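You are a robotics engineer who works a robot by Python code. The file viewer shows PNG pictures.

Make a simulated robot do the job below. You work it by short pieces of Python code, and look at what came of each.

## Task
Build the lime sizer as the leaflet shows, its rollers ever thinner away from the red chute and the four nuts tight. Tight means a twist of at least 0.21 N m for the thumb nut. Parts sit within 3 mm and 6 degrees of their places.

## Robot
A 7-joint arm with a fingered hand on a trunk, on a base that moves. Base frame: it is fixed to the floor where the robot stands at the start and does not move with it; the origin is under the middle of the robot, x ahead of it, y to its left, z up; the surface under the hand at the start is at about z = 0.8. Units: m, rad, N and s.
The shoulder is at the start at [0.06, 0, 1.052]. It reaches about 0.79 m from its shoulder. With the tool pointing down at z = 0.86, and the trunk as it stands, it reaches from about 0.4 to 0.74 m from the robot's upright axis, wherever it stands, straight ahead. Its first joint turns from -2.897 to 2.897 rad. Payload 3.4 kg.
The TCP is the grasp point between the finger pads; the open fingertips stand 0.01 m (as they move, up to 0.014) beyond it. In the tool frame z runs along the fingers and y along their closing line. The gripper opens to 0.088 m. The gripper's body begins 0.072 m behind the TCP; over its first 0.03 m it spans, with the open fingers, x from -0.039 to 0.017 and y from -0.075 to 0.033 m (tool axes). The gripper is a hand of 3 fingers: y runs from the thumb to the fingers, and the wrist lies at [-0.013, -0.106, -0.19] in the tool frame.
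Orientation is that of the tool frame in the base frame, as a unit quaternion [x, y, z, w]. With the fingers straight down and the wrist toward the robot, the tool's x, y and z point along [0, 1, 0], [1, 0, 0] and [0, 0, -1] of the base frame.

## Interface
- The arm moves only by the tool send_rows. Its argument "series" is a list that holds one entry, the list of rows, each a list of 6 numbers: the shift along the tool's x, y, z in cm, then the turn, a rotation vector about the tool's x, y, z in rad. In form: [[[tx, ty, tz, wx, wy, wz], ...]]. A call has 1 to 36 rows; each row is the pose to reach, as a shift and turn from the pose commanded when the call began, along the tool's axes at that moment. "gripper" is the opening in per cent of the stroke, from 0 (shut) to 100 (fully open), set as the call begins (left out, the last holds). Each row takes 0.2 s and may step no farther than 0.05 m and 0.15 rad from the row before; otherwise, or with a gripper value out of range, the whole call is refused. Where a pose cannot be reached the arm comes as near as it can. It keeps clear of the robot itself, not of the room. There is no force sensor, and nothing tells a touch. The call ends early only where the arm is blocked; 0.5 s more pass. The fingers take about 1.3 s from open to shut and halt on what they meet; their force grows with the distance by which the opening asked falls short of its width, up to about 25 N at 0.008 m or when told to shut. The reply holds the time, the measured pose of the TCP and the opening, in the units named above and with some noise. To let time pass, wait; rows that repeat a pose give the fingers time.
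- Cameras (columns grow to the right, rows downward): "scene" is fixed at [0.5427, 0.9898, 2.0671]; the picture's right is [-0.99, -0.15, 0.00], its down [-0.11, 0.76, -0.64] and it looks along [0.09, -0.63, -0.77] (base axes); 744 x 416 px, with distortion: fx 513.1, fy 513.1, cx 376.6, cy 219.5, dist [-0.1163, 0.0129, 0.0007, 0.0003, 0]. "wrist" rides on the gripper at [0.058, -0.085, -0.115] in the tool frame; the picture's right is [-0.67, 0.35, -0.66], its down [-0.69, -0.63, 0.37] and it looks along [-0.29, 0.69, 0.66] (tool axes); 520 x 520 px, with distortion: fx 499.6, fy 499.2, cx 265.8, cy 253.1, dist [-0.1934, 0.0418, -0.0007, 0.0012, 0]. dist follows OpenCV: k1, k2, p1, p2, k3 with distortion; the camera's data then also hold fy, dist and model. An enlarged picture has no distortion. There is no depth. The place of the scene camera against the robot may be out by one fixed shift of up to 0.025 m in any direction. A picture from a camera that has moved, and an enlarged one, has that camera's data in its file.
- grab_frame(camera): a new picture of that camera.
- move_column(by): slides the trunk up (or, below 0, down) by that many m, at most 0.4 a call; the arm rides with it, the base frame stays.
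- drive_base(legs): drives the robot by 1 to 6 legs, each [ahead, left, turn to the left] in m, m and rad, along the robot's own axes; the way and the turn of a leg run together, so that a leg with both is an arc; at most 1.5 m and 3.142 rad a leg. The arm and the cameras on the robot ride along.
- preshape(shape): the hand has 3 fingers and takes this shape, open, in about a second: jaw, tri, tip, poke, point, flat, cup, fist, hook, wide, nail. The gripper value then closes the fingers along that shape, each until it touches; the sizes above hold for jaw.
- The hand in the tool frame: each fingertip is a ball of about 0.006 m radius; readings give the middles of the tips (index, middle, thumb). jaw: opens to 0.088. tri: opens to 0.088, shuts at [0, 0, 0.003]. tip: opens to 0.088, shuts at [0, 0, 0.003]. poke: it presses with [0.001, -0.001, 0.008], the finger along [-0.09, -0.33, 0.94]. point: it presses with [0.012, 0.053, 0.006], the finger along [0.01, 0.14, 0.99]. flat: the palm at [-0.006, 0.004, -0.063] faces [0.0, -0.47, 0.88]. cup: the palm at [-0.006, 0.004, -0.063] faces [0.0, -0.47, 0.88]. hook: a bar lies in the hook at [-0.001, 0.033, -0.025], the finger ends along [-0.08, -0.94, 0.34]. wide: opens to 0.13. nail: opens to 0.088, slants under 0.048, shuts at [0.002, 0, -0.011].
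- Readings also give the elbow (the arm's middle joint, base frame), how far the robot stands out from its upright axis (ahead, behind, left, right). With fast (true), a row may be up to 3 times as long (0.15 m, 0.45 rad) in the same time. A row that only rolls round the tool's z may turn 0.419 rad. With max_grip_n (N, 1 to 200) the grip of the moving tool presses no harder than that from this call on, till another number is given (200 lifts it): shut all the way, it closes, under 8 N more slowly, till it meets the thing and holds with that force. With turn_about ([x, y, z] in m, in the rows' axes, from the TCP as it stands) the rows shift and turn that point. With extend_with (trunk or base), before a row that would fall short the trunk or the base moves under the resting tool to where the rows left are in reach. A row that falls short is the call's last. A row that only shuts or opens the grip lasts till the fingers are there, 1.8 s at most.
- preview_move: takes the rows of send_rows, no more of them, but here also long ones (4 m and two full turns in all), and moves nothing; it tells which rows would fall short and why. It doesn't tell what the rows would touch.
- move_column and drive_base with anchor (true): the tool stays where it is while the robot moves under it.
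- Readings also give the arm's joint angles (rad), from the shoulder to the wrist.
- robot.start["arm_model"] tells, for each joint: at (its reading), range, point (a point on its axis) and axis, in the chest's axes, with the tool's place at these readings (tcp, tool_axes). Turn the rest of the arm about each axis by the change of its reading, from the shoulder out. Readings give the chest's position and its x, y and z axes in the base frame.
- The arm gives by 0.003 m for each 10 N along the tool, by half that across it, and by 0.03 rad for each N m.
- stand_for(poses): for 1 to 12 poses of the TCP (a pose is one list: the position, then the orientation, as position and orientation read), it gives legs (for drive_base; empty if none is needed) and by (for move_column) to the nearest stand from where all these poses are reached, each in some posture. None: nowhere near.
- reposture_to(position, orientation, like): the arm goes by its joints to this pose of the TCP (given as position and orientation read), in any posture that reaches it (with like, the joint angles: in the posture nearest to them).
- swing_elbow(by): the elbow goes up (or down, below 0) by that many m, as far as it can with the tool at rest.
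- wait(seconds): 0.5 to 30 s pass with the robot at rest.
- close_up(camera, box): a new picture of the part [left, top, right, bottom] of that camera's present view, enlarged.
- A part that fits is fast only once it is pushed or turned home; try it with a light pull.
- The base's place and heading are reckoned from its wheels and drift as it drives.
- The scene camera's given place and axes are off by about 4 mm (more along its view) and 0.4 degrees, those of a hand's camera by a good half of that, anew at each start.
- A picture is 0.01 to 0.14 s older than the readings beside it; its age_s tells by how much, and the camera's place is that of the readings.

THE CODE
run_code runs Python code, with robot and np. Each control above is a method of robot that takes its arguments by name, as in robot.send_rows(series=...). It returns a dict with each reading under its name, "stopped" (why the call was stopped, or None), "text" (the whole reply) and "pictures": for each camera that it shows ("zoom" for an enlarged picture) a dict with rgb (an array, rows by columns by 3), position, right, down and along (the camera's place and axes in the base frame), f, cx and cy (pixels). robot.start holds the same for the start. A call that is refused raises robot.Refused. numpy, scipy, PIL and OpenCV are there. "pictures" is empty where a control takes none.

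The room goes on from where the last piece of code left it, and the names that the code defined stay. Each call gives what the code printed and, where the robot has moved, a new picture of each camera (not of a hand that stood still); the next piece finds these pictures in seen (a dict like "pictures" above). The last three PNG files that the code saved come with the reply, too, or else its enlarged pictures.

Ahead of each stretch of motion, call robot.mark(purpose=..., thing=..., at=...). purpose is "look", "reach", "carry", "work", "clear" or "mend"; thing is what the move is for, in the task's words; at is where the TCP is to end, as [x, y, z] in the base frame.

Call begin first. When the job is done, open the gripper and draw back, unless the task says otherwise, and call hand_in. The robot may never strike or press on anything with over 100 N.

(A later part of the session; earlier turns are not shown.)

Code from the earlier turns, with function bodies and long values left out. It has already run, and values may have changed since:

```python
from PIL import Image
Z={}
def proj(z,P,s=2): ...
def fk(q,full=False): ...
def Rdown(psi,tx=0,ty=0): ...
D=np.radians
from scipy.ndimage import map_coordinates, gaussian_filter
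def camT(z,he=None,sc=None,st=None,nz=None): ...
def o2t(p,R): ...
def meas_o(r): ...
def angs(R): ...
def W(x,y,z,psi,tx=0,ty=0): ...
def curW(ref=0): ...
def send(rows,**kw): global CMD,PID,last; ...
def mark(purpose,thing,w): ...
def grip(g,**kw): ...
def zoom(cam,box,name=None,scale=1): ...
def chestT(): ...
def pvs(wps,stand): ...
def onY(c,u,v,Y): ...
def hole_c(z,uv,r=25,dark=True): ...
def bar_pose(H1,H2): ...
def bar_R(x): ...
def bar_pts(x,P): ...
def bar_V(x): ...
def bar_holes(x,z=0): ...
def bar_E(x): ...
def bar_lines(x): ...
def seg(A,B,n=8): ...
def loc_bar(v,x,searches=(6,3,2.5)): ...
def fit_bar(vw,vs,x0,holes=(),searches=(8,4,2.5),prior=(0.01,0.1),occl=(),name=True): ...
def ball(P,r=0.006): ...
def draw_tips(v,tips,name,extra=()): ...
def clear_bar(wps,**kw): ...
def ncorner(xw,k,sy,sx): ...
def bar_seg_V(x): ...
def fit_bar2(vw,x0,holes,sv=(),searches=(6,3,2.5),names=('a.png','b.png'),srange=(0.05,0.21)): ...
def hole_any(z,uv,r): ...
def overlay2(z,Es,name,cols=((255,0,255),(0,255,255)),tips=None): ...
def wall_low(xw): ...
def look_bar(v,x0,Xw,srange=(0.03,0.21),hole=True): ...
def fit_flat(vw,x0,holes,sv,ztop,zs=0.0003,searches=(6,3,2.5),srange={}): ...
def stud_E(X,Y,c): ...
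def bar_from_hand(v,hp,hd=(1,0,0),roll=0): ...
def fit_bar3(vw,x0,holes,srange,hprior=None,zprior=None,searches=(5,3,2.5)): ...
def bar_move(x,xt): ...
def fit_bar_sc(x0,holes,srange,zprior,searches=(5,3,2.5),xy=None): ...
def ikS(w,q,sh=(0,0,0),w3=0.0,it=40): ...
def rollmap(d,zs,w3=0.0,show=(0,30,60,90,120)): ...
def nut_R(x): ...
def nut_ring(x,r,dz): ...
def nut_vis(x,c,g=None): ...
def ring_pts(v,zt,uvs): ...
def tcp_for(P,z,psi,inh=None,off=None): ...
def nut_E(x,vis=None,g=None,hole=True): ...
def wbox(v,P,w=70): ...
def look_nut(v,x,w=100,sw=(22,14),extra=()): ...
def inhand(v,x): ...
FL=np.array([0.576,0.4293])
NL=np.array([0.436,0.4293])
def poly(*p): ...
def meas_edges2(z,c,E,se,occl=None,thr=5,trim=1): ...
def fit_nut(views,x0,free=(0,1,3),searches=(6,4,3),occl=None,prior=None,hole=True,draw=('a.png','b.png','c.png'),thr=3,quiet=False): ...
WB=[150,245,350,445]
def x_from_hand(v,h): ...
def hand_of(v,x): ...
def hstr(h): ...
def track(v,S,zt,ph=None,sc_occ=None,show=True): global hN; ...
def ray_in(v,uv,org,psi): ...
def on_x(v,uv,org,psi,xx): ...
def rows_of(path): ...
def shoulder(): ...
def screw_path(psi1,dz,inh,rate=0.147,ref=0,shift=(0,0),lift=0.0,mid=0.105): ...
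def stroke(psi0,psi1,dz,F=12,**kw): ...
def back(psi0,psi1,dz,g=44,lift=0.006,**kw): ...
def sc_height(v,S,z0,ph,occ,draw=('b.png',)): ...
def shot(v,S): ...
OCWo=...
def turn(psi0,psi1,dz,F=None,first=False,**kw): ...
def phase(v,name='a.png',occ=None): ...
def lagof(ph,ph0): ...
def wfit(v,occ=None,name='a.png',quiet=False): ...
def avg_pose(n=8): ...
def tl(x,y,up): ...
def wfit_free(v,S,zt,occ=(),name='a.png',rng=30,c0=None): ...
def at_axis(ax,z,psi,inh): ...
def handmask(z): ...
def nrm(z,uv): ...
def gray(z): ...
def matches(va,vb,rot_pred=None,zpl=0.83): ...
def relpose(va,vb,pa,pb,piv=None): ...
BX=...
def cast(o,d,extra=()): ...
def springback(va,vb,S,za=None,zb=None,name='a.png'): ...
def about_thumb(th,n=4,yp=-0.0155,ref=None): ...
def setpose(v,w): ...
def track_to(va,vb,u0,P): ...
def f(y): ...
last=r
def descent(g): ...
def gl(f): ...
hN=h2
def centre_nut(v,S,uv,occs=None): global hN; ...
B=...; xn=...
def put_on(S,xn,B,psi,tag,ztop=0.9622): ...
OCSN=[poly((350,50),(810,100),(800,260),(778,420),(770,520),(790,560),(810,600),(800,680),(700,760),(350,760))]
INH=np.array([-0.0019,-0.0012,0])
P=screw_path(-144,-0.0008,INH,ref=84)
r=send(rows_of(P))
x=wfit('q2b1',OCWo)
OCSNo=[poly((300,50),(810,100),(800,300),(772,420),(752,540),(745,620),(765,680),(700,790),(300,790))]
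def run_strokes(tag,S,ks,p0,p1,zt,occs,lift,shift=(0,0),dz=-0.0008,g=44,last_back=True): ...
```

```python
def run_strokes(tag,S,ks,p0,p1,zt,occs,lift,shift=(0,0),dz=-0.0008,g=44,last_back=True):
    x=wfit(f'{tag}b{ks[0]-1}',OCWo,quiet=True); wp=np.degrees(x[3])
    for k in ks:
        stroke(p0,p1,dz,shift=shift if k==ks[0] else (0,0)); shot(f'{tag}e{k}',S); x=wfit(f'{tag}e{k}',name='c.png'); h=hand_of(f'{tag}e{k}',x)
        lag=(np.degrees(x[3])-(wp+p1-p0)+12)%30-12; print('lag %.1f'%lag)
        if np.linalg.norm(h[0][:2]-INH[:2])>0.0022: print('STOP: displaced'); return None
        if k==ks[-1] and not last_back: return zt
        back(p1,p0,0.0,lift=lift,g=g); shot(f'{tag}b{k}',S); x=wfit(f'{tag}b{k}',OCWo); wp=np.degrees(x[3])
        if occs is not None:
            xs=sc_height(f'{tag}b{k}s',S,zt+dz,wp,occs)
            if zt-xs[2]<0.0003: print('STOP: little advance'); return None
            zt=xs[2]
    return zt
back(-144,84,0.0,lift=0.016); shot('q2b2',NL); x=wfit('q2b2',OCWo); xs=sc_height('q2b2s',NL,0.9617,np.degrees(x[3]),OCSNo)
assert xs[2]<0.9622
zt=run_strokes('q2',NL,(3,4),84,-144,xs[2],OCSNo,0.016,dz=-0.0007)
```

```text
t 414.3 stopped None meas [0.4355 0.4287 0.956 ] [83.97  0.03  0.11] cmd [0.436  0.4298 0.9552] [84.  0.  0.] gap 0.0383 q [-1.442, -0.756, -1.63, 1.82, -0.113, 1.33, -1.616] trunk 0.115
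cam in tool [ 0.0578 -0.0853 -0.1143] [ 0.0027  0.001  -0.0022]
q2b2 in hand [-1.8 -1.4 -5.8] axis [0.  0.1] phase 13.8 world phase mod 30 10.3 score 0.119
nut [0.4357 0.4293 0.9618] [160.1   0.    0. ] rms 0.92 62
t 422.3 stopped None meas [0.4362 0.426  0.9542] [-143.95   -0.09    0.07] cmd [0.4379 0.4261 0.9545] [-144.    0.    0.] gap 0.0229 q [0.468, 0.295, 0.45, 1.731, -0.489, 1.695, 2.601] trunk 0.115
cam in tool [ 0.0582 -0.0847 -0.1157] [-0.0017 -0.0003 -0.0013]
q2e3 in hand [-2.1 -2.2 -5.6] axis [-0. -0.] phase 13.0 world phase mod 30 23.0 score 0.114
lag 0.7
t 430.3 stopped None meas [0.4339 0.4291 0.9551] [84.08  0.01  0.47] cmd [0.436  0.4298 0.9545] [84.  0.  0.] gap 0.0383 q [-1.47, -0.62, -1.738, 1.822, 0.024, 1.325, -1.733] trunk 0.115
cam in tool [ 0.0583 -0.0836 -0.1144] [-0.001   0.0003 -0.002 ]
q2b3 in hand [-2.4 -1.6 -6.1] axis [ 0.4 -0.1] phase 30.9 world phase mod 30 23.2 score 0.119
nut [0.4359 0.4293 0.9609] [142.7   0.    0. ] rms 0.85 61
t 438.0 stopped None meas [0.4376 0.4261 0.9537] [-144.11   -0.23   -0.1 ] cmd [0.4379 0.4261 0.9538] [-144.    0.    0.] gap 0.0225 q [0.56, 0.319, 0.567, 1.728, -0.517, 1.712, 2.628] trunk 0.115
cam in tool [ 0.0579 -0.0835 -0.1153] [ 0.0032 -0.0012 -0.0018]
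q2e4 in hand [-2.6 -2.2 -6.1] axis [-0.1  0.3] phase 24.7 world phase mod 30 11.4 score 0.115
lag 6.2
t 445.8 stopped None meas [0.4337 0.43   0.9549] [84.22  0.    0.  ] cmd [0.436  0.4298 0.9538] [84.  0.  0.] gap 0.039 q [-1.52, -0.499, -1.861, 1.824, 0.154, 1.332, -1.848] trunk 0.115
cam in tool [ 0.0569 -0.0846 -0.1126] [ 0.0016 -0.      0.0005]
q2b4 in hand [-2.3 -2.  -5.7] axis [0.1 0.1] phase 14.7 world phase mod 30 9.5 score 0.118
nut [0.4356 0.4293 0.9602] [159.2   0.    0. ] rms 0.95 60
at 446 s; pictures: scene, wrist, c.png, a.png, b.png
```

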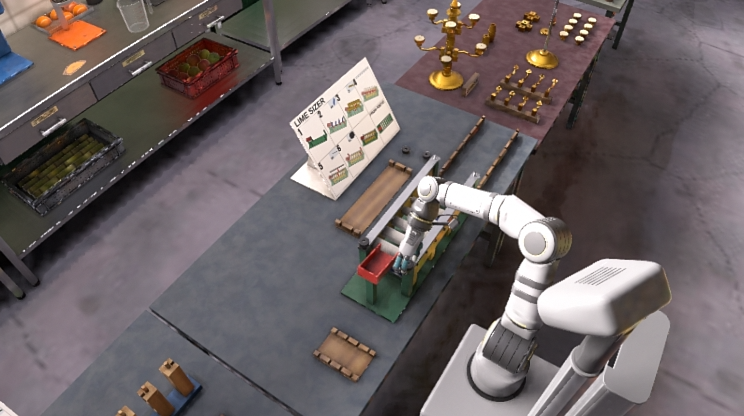

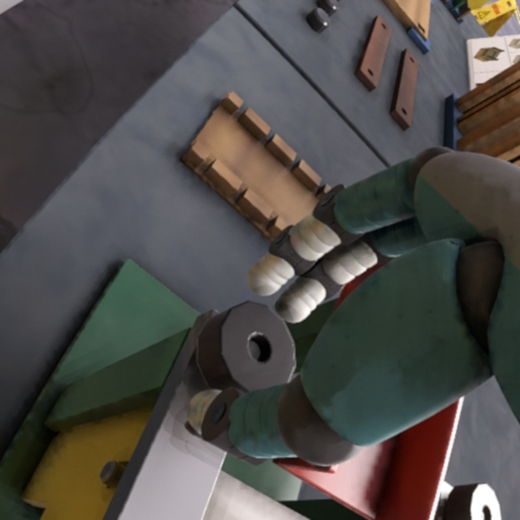

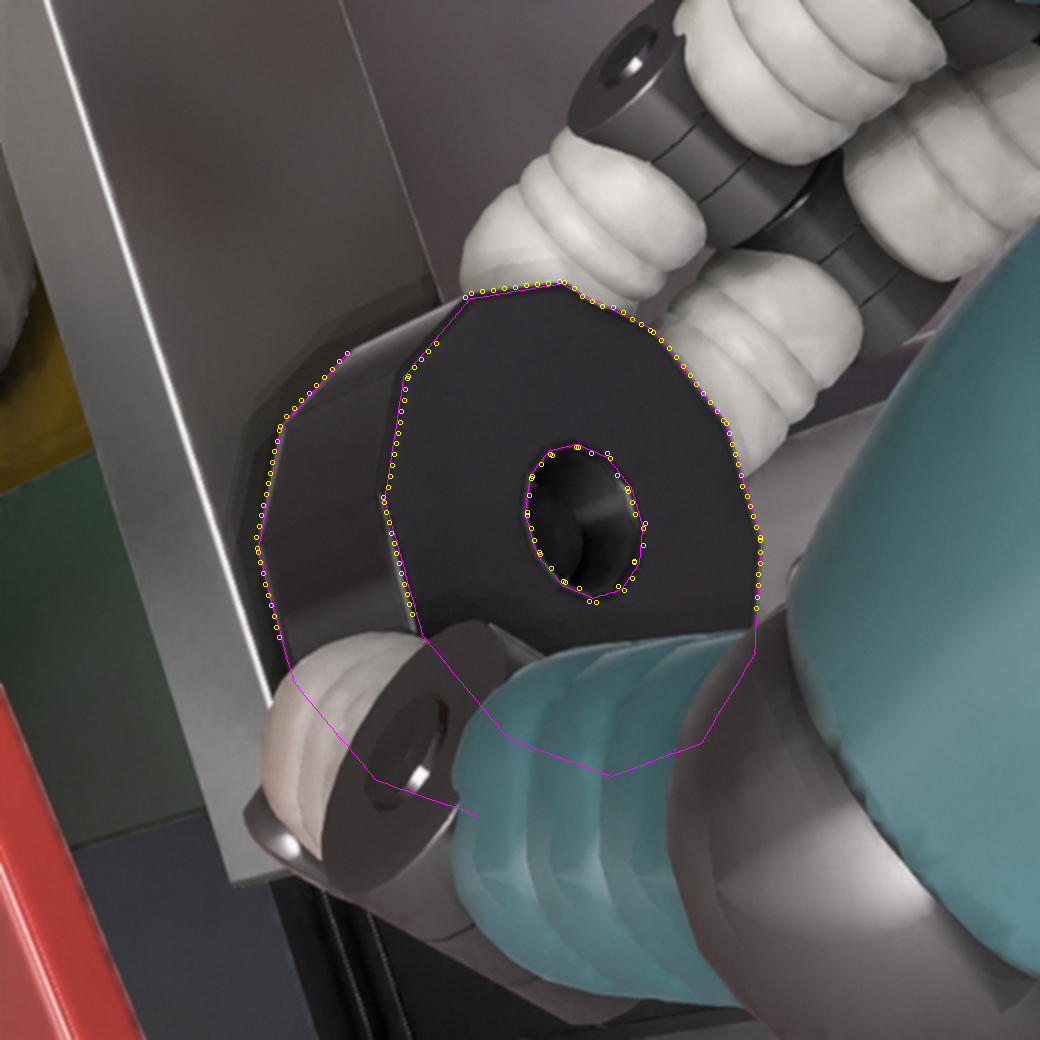

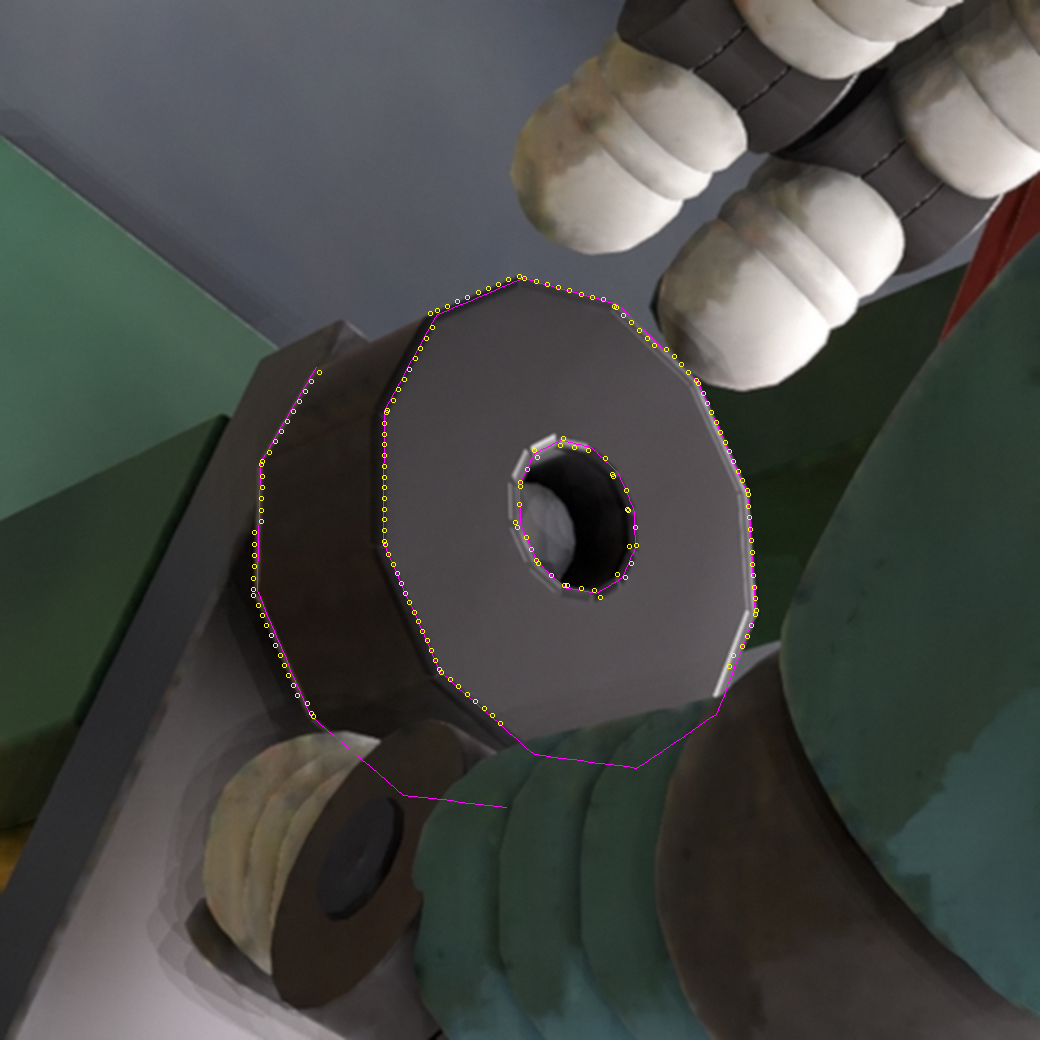

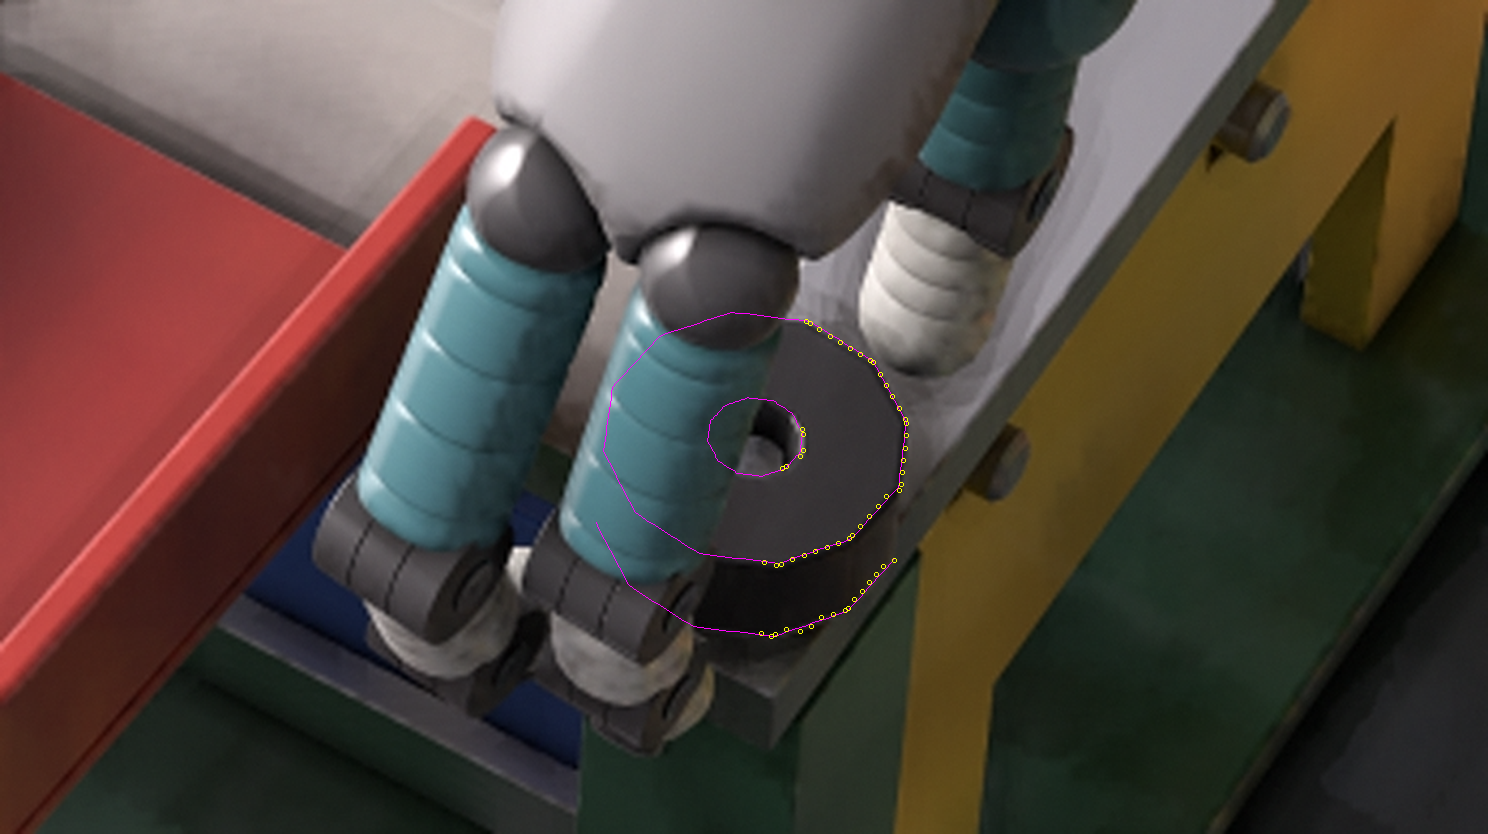

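```python
def seek(tag,S,psi,ph0,step=20,lim=-135,dzs=-0.00007):
    for i in range(12):
        if psi-step<lim: print('end of range'); return psi,None
        c=curW(D(psi)); ax=c[:3]+Rdown(c[3])@INH
        r=send(rows_of([at_axis(ax,c[2]+dzs*t_,psi-step*t_,INH) for t_ in (0.3,0.68,1)])); psi-=step; assert not r['stopped']
        Z[f'{tag}k{i}']=zoom('wrist',WB); ph,x=phase(f'{tag}k{i}'); lag=lagof(ph,ph0); print('psi',psi,'lag %.1f'%lag,r['fingertips'])
        if lag>4.5: return psi,lag
mark('work','second thumb nut',tcp_for(NL,0.953,-110))
turn(84,-50,-0.0005,F=12,first=True); shot('q2m',NL); ph0,x=phase('q2m','c.png'); print('lag since grip',lagof(ph0,14.7),last['fingertips'])
if abs(lagof(ph0,14.7))<5: psi,lag=seek('q2',NL,-50,ph0)
```

```text
t 451.3 stopped None meas [0.4384 0.4285 0.955 ] [-50.23   0.01  -0.11] cmd [0.44   0.4287 0.9533] [-50.   0.   0.] gap 0.0246 q [0.634, -0.335, 0.461, 2.36, -0.459, 0.634, 1.033] trunk 0.115
[[0.0056, 0.0166, 0.0032], [-0.0083, 0.016, 0.0027], [0.0005, -0.0196, 0.0025]]
cam in tool [ 0.0592 -0.0856 -0.1138] [ 0.0039  0.0005 -0.0013]
q2m in hand [-2.2 -2.2 -5.5] axis [-0.1  0.1] phase 13.2 world phase mod 30 26.7 score 0.118
lag since grip 1.4553287405967286 [[0.0056, 0.0166, 0.0032], [-0.0083, 0.016, 0.0027], [0.0005, -0.0196, 0.0025]]
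t 452.7 stopped None meas [0.44   0.428  0.9544] [-69.98  -0.11   0.01] cmd [0.4399 0.4279 0.9533] [-70.   0.   0.] gap 0.0246 q [0.749, -0.236, 0.665, 2.258, -0.586, 0.873, 1.487] trunk 0.115
cam in tool [ 0.0567 -0.0853 -0.1143] [ 0.0001  0.0021 -0.0047]
q2k0 in hand [-2.2 -2.2 -5.6] axis [-0.3  0.1] phase 13.3 world phase mod 30 6.8 score 0.117
psi -70 lag -0.1 [[0.0056, 0.0166, 0.0032], [-0.0083, 0.016, 0.0027], [0.0005, -0.0196, 0.0025]]
t 453.9 stopped None meas [0.4405 0.4261 0.9541] [-89.89   0.     0.  ] cmd [0.4396 0.4272 0.9532] [-90.   0.   0.] gap 0.0239 q [0.784, -0.07, 0.775, 2.126, -0.663, 1.155, 1.869] trunk 0.115
cam in tool [ 0.0554 -0.0865 -0.1148] [ 0.0042 -0.0008 -0.001 ]
q2k1 in hand [-2.5 -2.1 -5.7] axis [0.1 0.1] phase 11.3 world phase mod 30 19.0 score 0.117
psi -90 lag 1.9 [[0.0056, 0.0166, 0.0032], [-0.0097, 0.0158, 0.0024], [-0.0012, -0.0209, 0.0021]]
t 455.1 stopped None meas [0.4381 0.4272 0.953 ] [-110.     -0.21    0.09] cmd [0.4391 0.4266 0.9531] [-110.    0.    0.] gap 0.0242 q [0.745, 0.117, 0.785, 1.976, -0.681, 1.422, 2.197] trunk 0.115
cam in tool [ 0.0595 -0.085  -0.1156] [ 0.0022  0.0005 -0.002 ]
q2k2 in hand [-2.3 -2.  -5.9] axis [0.  0.3] phase 13.7 world phase mod 30 26.4 score 0.115
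psi -110 lag -0.5 [[0.0056, 0.0166, 0.0032], [-0.0097, 0.0158, 0.0024], [0.0013, -0.0198, 0.0022]]
t 456.3 stopped None meas [0.4396 0.426  0.953 ] [-129.91   -0.47   -0.1 ] cmd [0.4384 0.4262 0.953 ] [-130.    0.    0.] gap 0.0232 q [0.682, 0.271, 0.73, 1.82, -0.627, 1.63, 2.473] trunk 0.115
cam in tool [ 0.0571 -0.0846 -0.1151] [ 0.0014 -0.0003 -0.0043]
q2k3 in hand [-3.  -2.3 -6. ] axis [-0.2  0.4] phase 7.7 world phase mod 30 12.6 score 0.115
psi -130 lag 5.6 [[0.0049, 0.0158, 0.0032], [-0.0097, 0.0158, 0.0024], [-0.0011, -0.0208, 0.0022]]
at 456 s; pictures: scene, wrist, c.png, a.png
```

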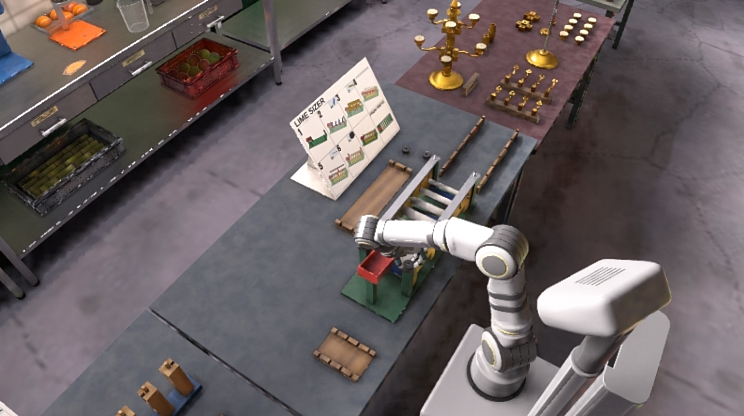

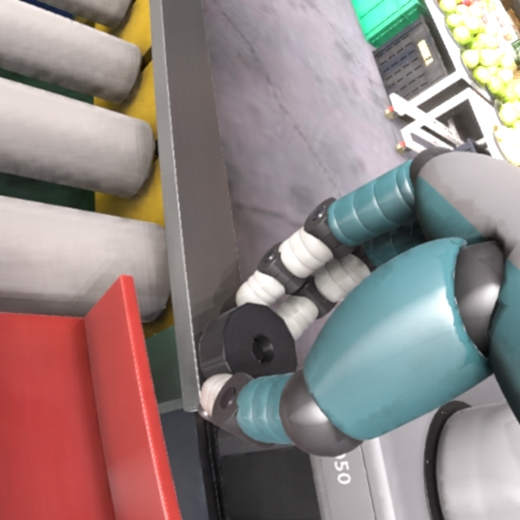

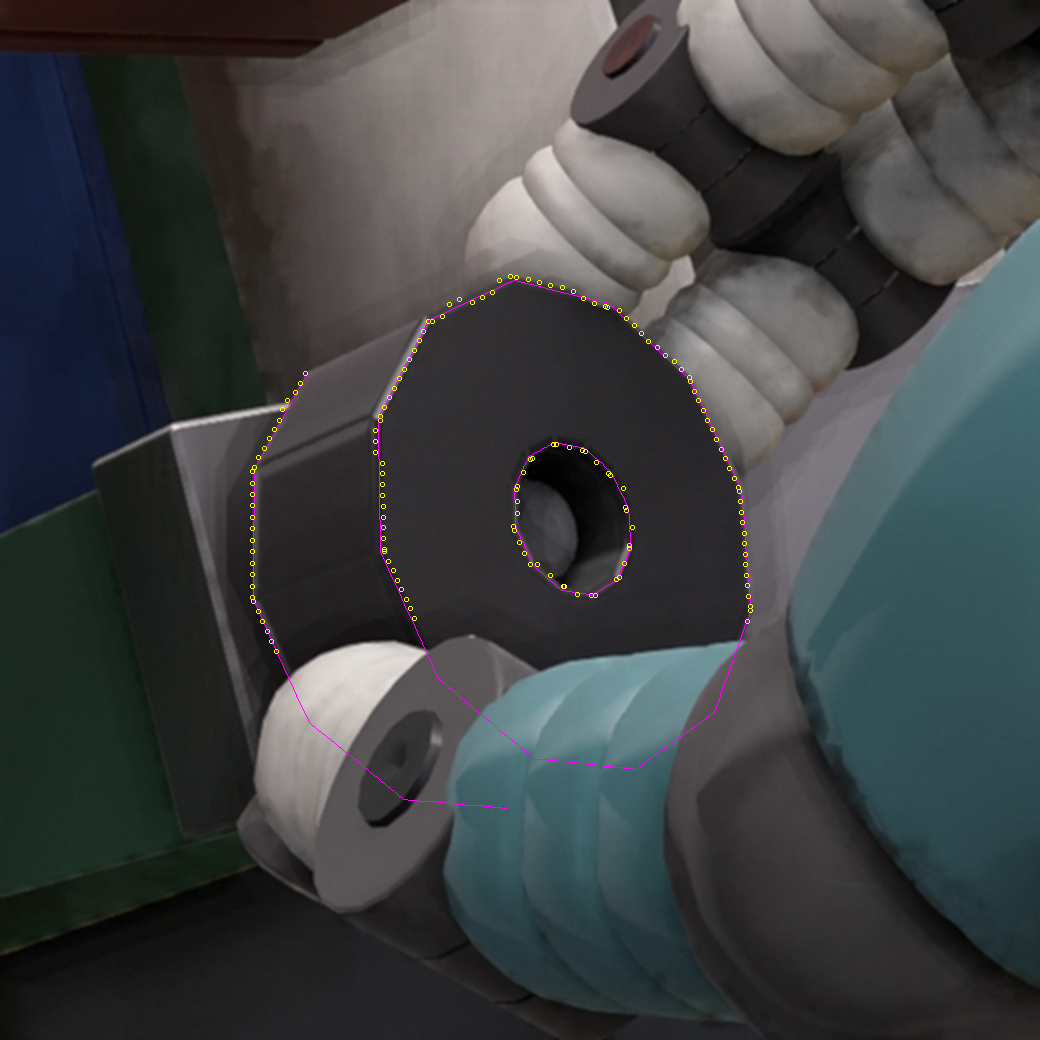

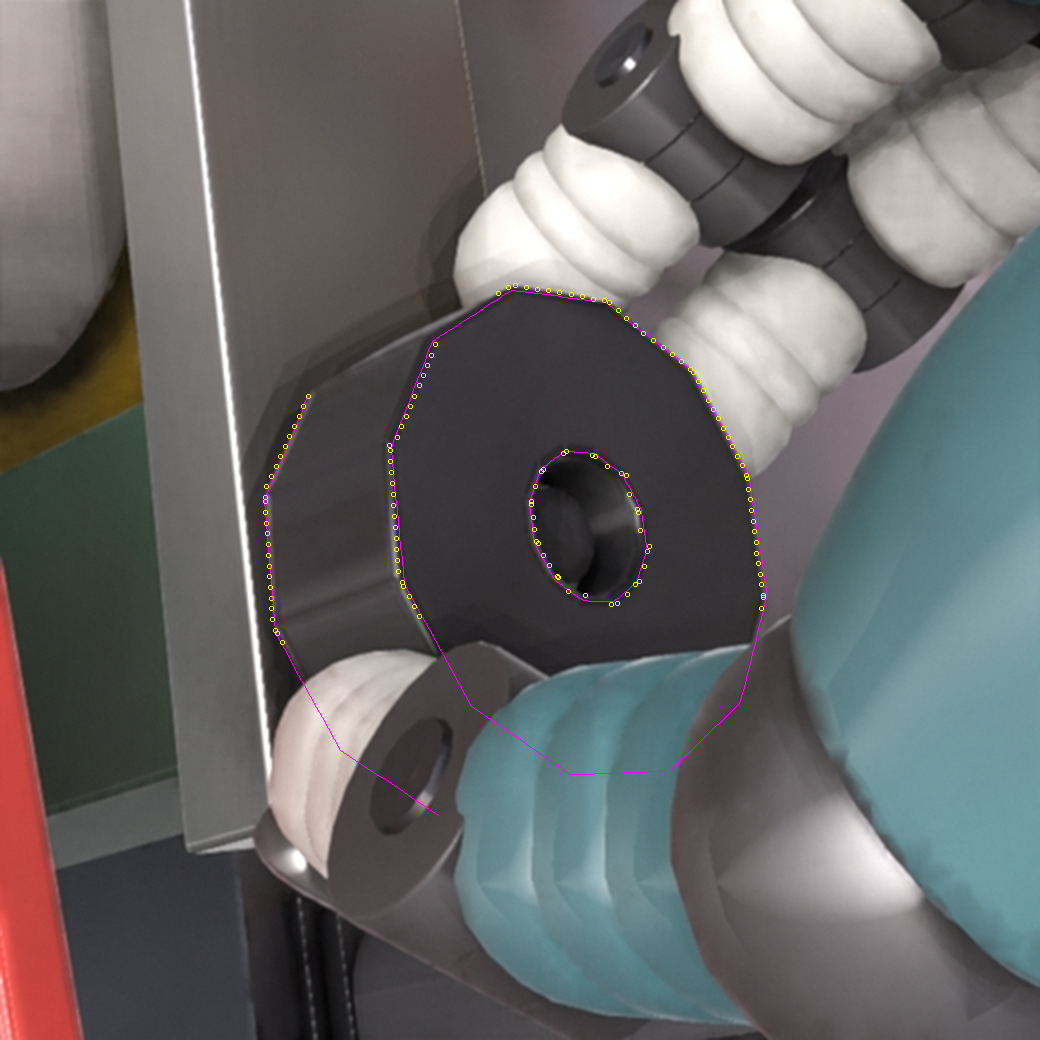

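```python
def tighten(tag,S,psi,th,sh,ax=None,inh0=None,F=25):
    """turn by th while the hand shifts by sh along its -x; inh0: where the nut's axis is commanded in the hand now"""
    c=curW(D(psi)); inh0=INH.copy() if inh0 is None else inh0; ax=c[:3]+Rdown(c[3])@inh0; n=max(3,int(np.ceil(th/4.5)))
    ts=np.sin(np.linspace(0,1,n+1)[1:]*np.pi/2*0.7)/np.sin(np.pi/2*0.7)
    path=[at_axis(ax,c[2],psi-th*t_,inh0+[sh*t_,0,0]) for t_ in ts]; rows=rows_of(path)
    t=robot.preview_move(series=[rows])['text']; assert 'every row' in t,t
    r=send(([[0]*6] if F else [])+rows,**(dict(gripper=0,max_grip_n=F) if F else {})); print(r['fingertips']); shot(tag,S); Z[tag+'f']=zoom('wrist',[0,0,520,520])
    x=wfit(tag); h=hand_of(tag,x); inh=inh0+[sh,0,0]; print('give about %.1f mm'%((inh[0]-h[0][0])*1000)); return psi-th,inh,h
psi,inh,h=tighten('q2t1',NL,-130,25,0.0045)
```

```text
t 458.2 stopped None meas [0.4379 0.4246 0.9537] [-155.06   -0.32    0.16] cmd [0.4356 0.4302 0.953 ] [-155.    0.    0.] gap 0.0184 q [0.668, 0.396, 0.681, 1.665, -0.485, 1.789, 2.813] trunk 0.115
[[0.0058, 0.0147, 0.0026], [-0.01, 0.0154, 0.0016], [0.0023, -0.0179, 0.001]]
cam in tool [ 0.0562 -0.0839 -0.1145] [ 0.     -0.0011 -0.0003]
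q2t1 in hand [-3.1 -1.9 -5.8] axis [0.2 0.3] phase 5.1 world phase mod 30 19.9 score 0.111
give about 5.7 mm
at 458 s; pictures: scene, wrist, a.png
```

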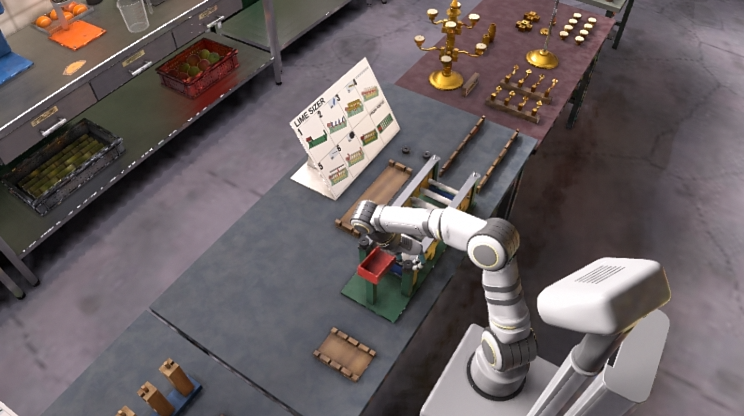

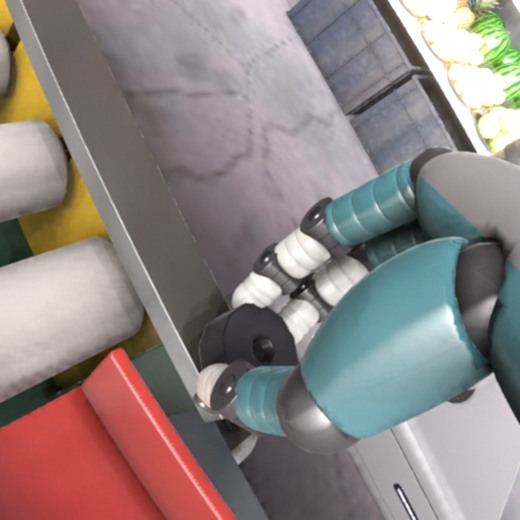

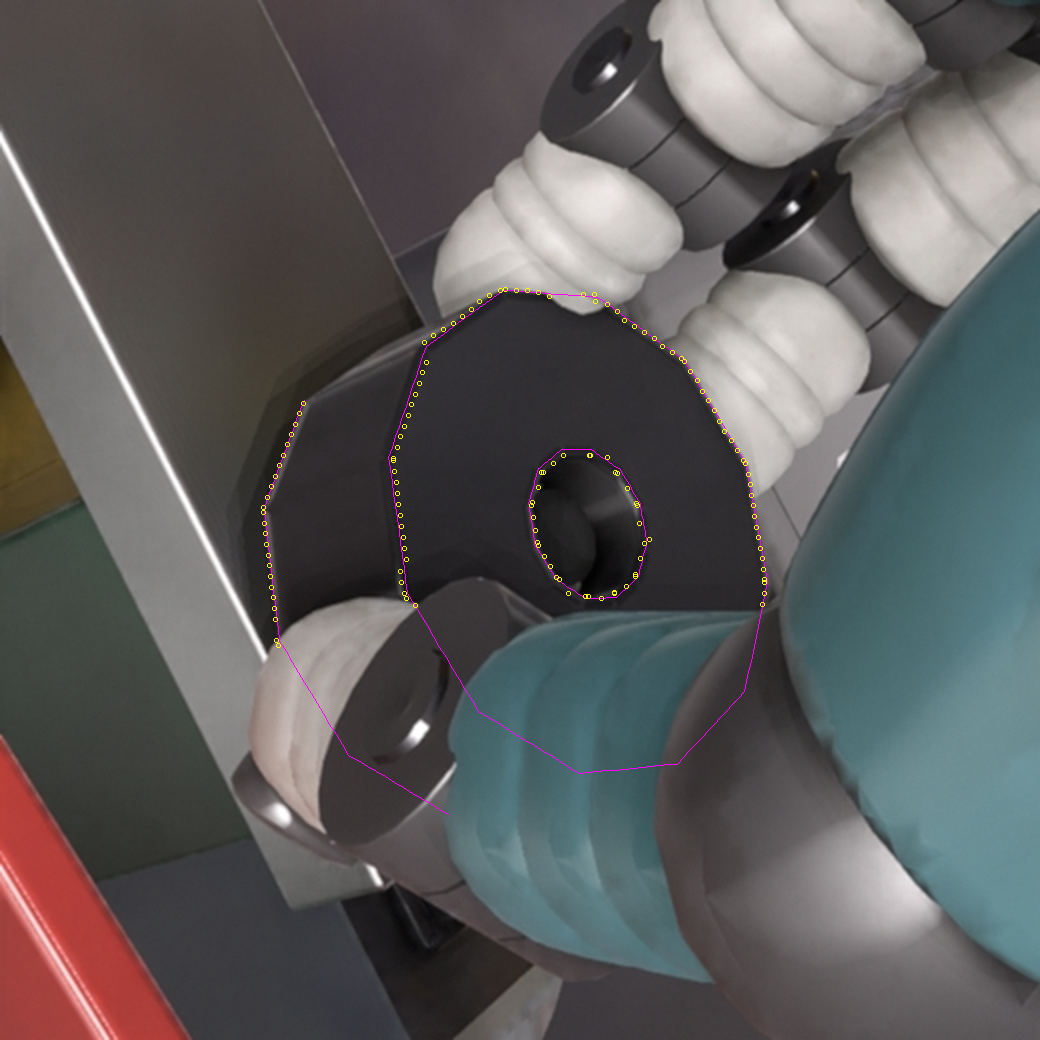

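```python
r=grip(42); shot('q2r1',NL); Z['q2r1f']=zoom('wrist',[0,0,520,520])
x=wfit_free('q2r1',NL,0.9593,OCWo,name='b.png'); print(hstr(hand_of('q2r1',x)))
BX+=[((-0.12,0.36,0.70),(0.235,0.70,0.84))]
springback('q2r1f','q2t1f',NL,'q2r1','q2t1')
```

```text
t 459.7 stopped None meas [0.4358 0.4294 0.9521] [-155.14   -0.32    0.  ] cmd [0.4356 0.4302 0.953 ] [-155.    0.    0.] gap 0.0373 q [0.665, 0.394, 0.682, 1.669, -0.476, 1.791, 2.819] trunk 0.115
cam in tool [ 0.0574 -0.0861 -0.1148] [ 0.0011 -0.0015  0.0001]
q2r1 [0.4371 0.4289 0.9579] world phase mod 30 19.9 score 0.077
in hand [ 1.8 -1.1 -6.1] axis [0.1 0.3] phase -85.0
shift (tool, mm) [ 4.46  0.43 -0.78] turn (deg) [-0.193 -0.062  0.077] sd 0.005 n [105, 0] inl 0.92 F [ 10.  -28.1   2.6] torque on nut 0.057 N m
at 460 s; pictures: scene, wrist, b.png, a.png
```

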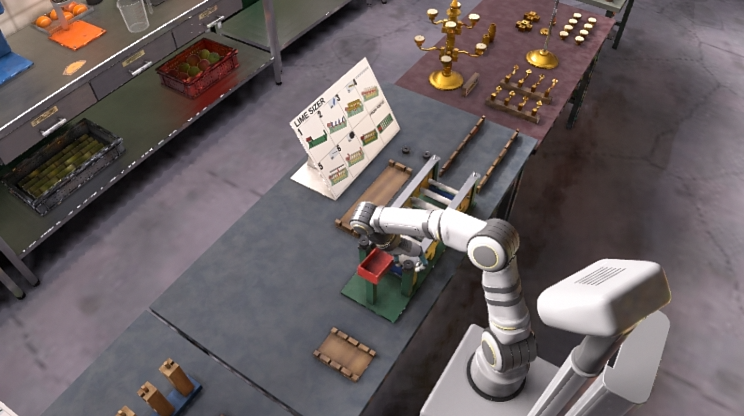

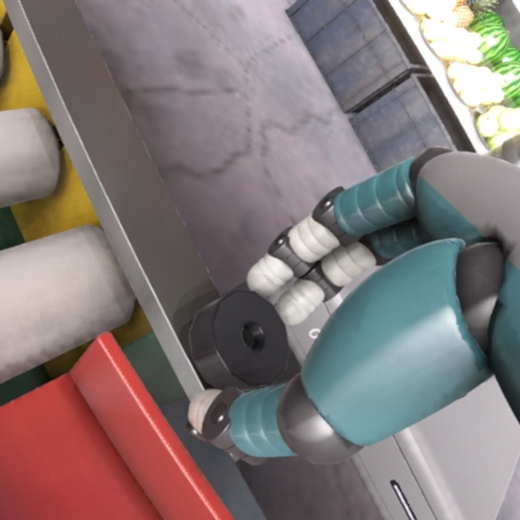

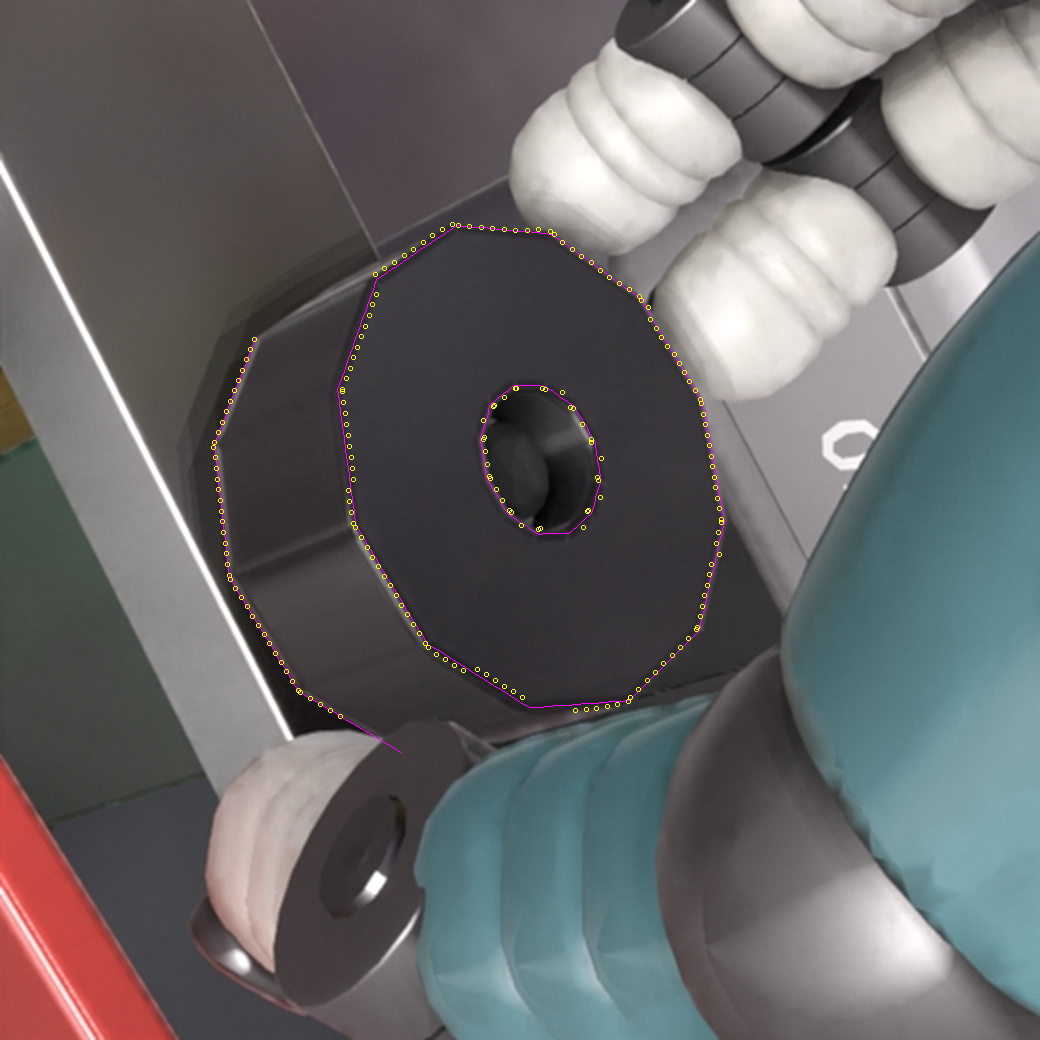

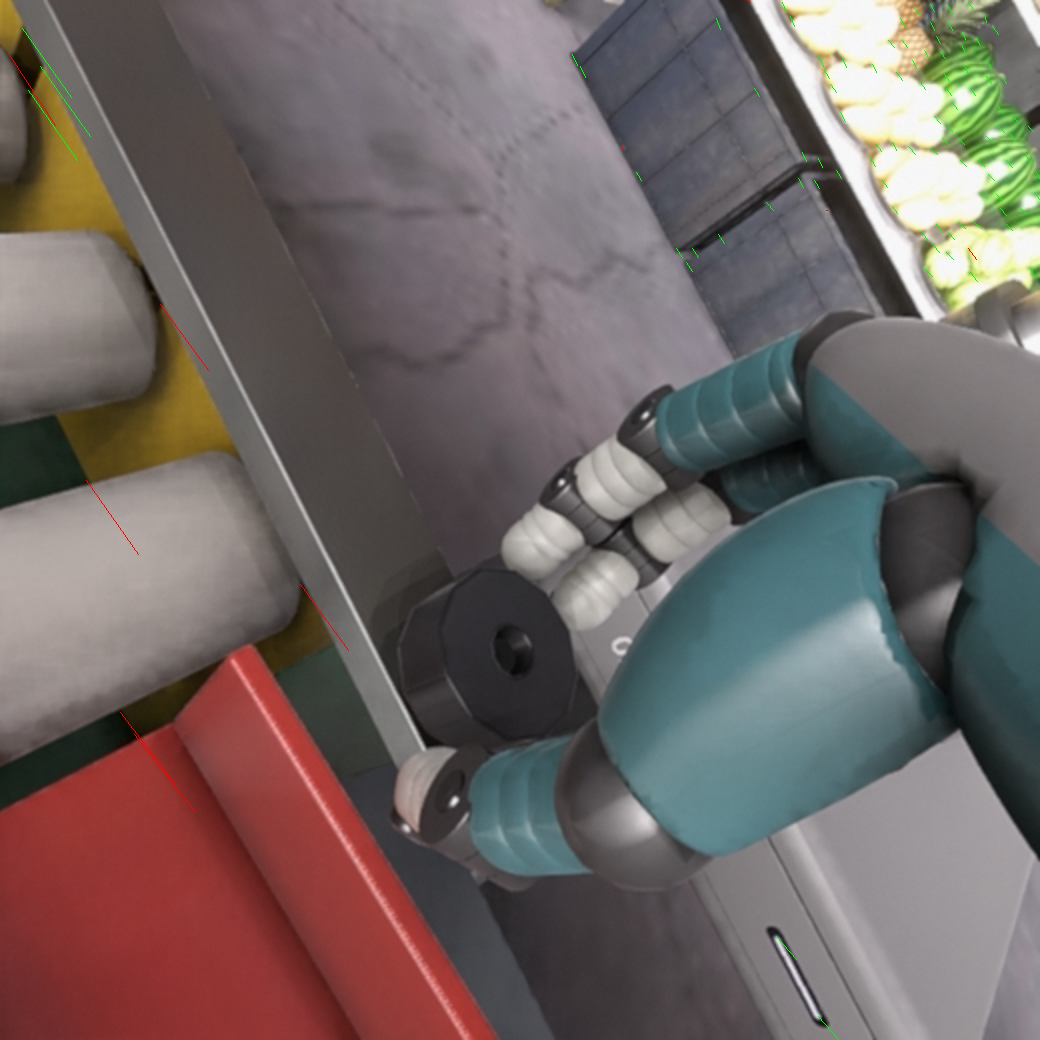

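```python
def depth_in_hole(v,S,z0=0.9595):
    z=Z[v]; c=camT(z); u=c['position'][:2]-S; a0=np.arctan2(-u[1],-u[0]); im=z['rgb'].astype(float).mean(2)
    out=[]
    for r_,zz,sg,span in ((0.0044,z0,1,0.6),(0.0032,0.956,-1,0.6)):
        ds=[]
        for a in a0+np.linspace(-span,span,13):
            P=np.r_[S+r_*np.array([np.cos(a),np.sin(a)]),zz]; hs=np.linspace(-0.0016,0.0016,129); uv=proj(c,P+np.outer(hs,[0,0,1]),1)
            pr=map_coordinates(im,uv[:,::-1].T,order=3); g=sg*(pr[12:]-pr[:-12]); i=int(np.argmax(g)); ds.append(hs[6+i])
        out.append(zz+np.median(ds))
    print(v,'rim %.5f stud %.5f  diff %.2f mm'%(out[0],out[1],(out[0]-out[1])*1000))
for v in ('n5ms','n6ms','n6us'): depth_in_hole(v,FL)
for v in ('q2ms','q2t1s','q2r1s'): depth_in_hole(v,NL-[0.0002,0])
def crop(v,S):
    u,w=proj(camT(Z[v]),np.r_[S,0.958],1)[0].astype(int); im=Z[v]['rgb'][w-40:w+40,u-40:u+40].astype(float); return np.array(Image.fromarray((255*(im/255)**0.6).astype(np.uint8)).resize((400,400),Image.BICUBIC))
Image.fromarray(np.concatenate([np.concatenate([crop(v,FL) for v in ('n5ms','n6ms','n6us')],1),np.concatenate([crop(v,NL) for v in ('q2ms','q2t1s','q2r1s')],1)],0)).save('a.png')
```

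```text
n5ms rim 0.95965 stud 0.95580  diff 3.85 mm
n6ms rim 0.95922 stud 0.95577  diff 3.45 mm
n6us rim 0.95915 stud 0.95577  diff 3.38 mm
q2ms rim 0.95895 stud 0.95555  diff 3.40 mm
q2t1s rim 0.95940 stud 0.95577  diff 3.63 mm
q2r1s rim 0.95935 stud 0.95575  diff 3.60 mm
at 460 s; pictures: a.png
```

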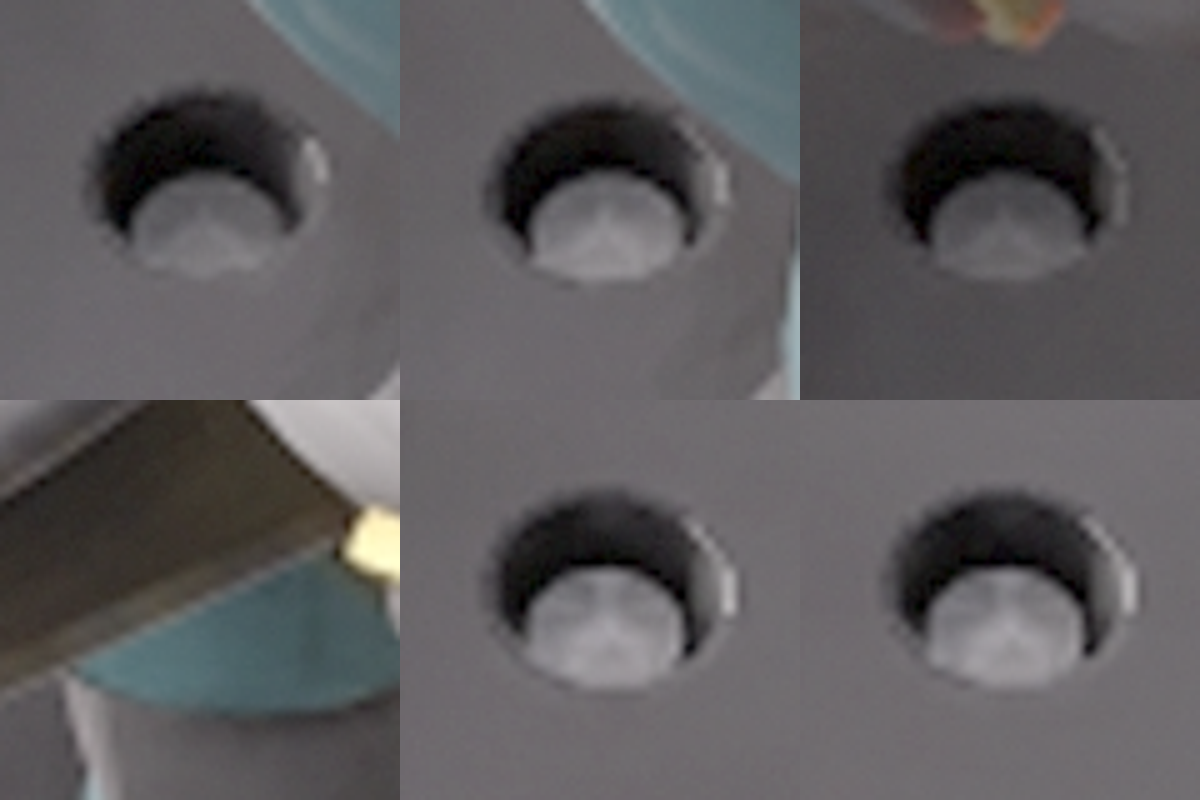

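```python
c=curW(D(-155)); AXN=c[:3]+Rdown(c[3])@inh; print(AXN)
INH=np.array([-0.001,-0.0014,0])
P=screw_path(-45,0.0,inh,ref=-155,lift=0.008)
n=len(P); P=[at_axis(AXN,w[2],np.degrees(w[3]),inh+(INH-inh)*min(1,(i+1)/5)) for i,w in enumerate(P)]
t=robot.preview_move(series=[rows_of(P)])['text']; assert 'every row' in t
mark('work','second thumb nut',P[-1])
r=send(rows_of(P),gripper=42); shot('q2b5',NL); x=wfit('q2b5',OCWo,name='b.png'); ph0=np.degrees(np.arctan2(*hand_of('q2b5',x)[1][1::-1,0]))
def twist_reading():
    c=curW(angs(o2t(*meas_o(last))[1])[0]); pc,Rc=chestT(); Rq=Rc@fk(np.array(last['joint angles']))[1]
    return np.degrees([angs(o2t(*meas_o(last))[1])[0]-angs(Rdown(*c[3:]))[0],angs(Rq)[0]-angs(Rdown(*c[3:]))[0]]).round(2)
print(twist_reading())
def seek(tag,S,psi,ph0,step=15,lim=-140,F=None,thr=8):
    for i in range(12):
        if psi-step<lim: print('end of range'); return psi,None
        c=curW(D(psi)); ax=c[:3]+Rdown(c[3])@INH; first=F is not None and i==0
        r=send(([[0]*6] if first else [])+rows_of([at_axis(ax,c[2],psi-step*t_,INH) for t_ in (0.3,0.68,1)]),**(dict(gripper=0,max_grip_n=F) if first else {})); psi-=step; assert not r['stopped']
        Z[f'{tag}k{i}']=zoom('wrist',WB); Z[f'{tag}k{i}f']=zoom('wrist',[0,0,520,520]); ph,x=phase(f'{tag}k{i}'); lag=(ph0-ph+8)%30-8; print('psi',psi,'lag %.1f'%lag,r['fingertips'],'wind-up',twist_reading())
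        if lag>thr: return psi,lag
psi,lag=seek('q2x',NL,-45,ph0,F=18)
```

```text
[0.4377 0.4284 0.953 ]
t 463.2 stopped None meas [0.4385 0.4281 0.9526] [-45.01  -0.21  -0.15] cmd [0.4394 0.4281 0.953 ] [-45.   0.   0.] gap 0.0372 q [0.606, -0.351, 0.405, 2.384, -0.405, 0.572, 0.888] trunk 0.115
cam in tool [ 0.0589 -0.0855 -0.1156] [ 0.0025 -0.001  -0.0028]
q2b5 in hand [-1.4 -2.1 -5.6] axis [-0.2  0.2] phase 25.9 world phase mod 30 19.3 score 0.119
[-0.01  0.17]
t 465.4 stopped None meas [0.4398 0.429  0.9518] [-60.    -0.12   0.22] cmd [0.4393 0.4277 0.953 ] [-60.   0.   0.] gap 0.0197 q [0.724, -0.302, 0.595, 2.32, -0.518, 0.733, 1.267] trunk 0.115
cam in tool [ 0.0575 -0.086  -0.1167] [ 0.0006  0.0006 -0.003 ]
q2xk0 in hand [-2.8 -1.8 -6.1] axis [0.1 0.1] phase 10.7 world phase mod 30 19.4 score 0.116
psi -60 lag 15.2 [[0.0057, 0.0132, 0.0027], [-0.0087, 0.0157, 0.0044], [-0.0043, -0.0187, 0.0015]] wind-up [-0.    0.08]
at 465 s; pictures: scene, wrist, b.png, a.png
```

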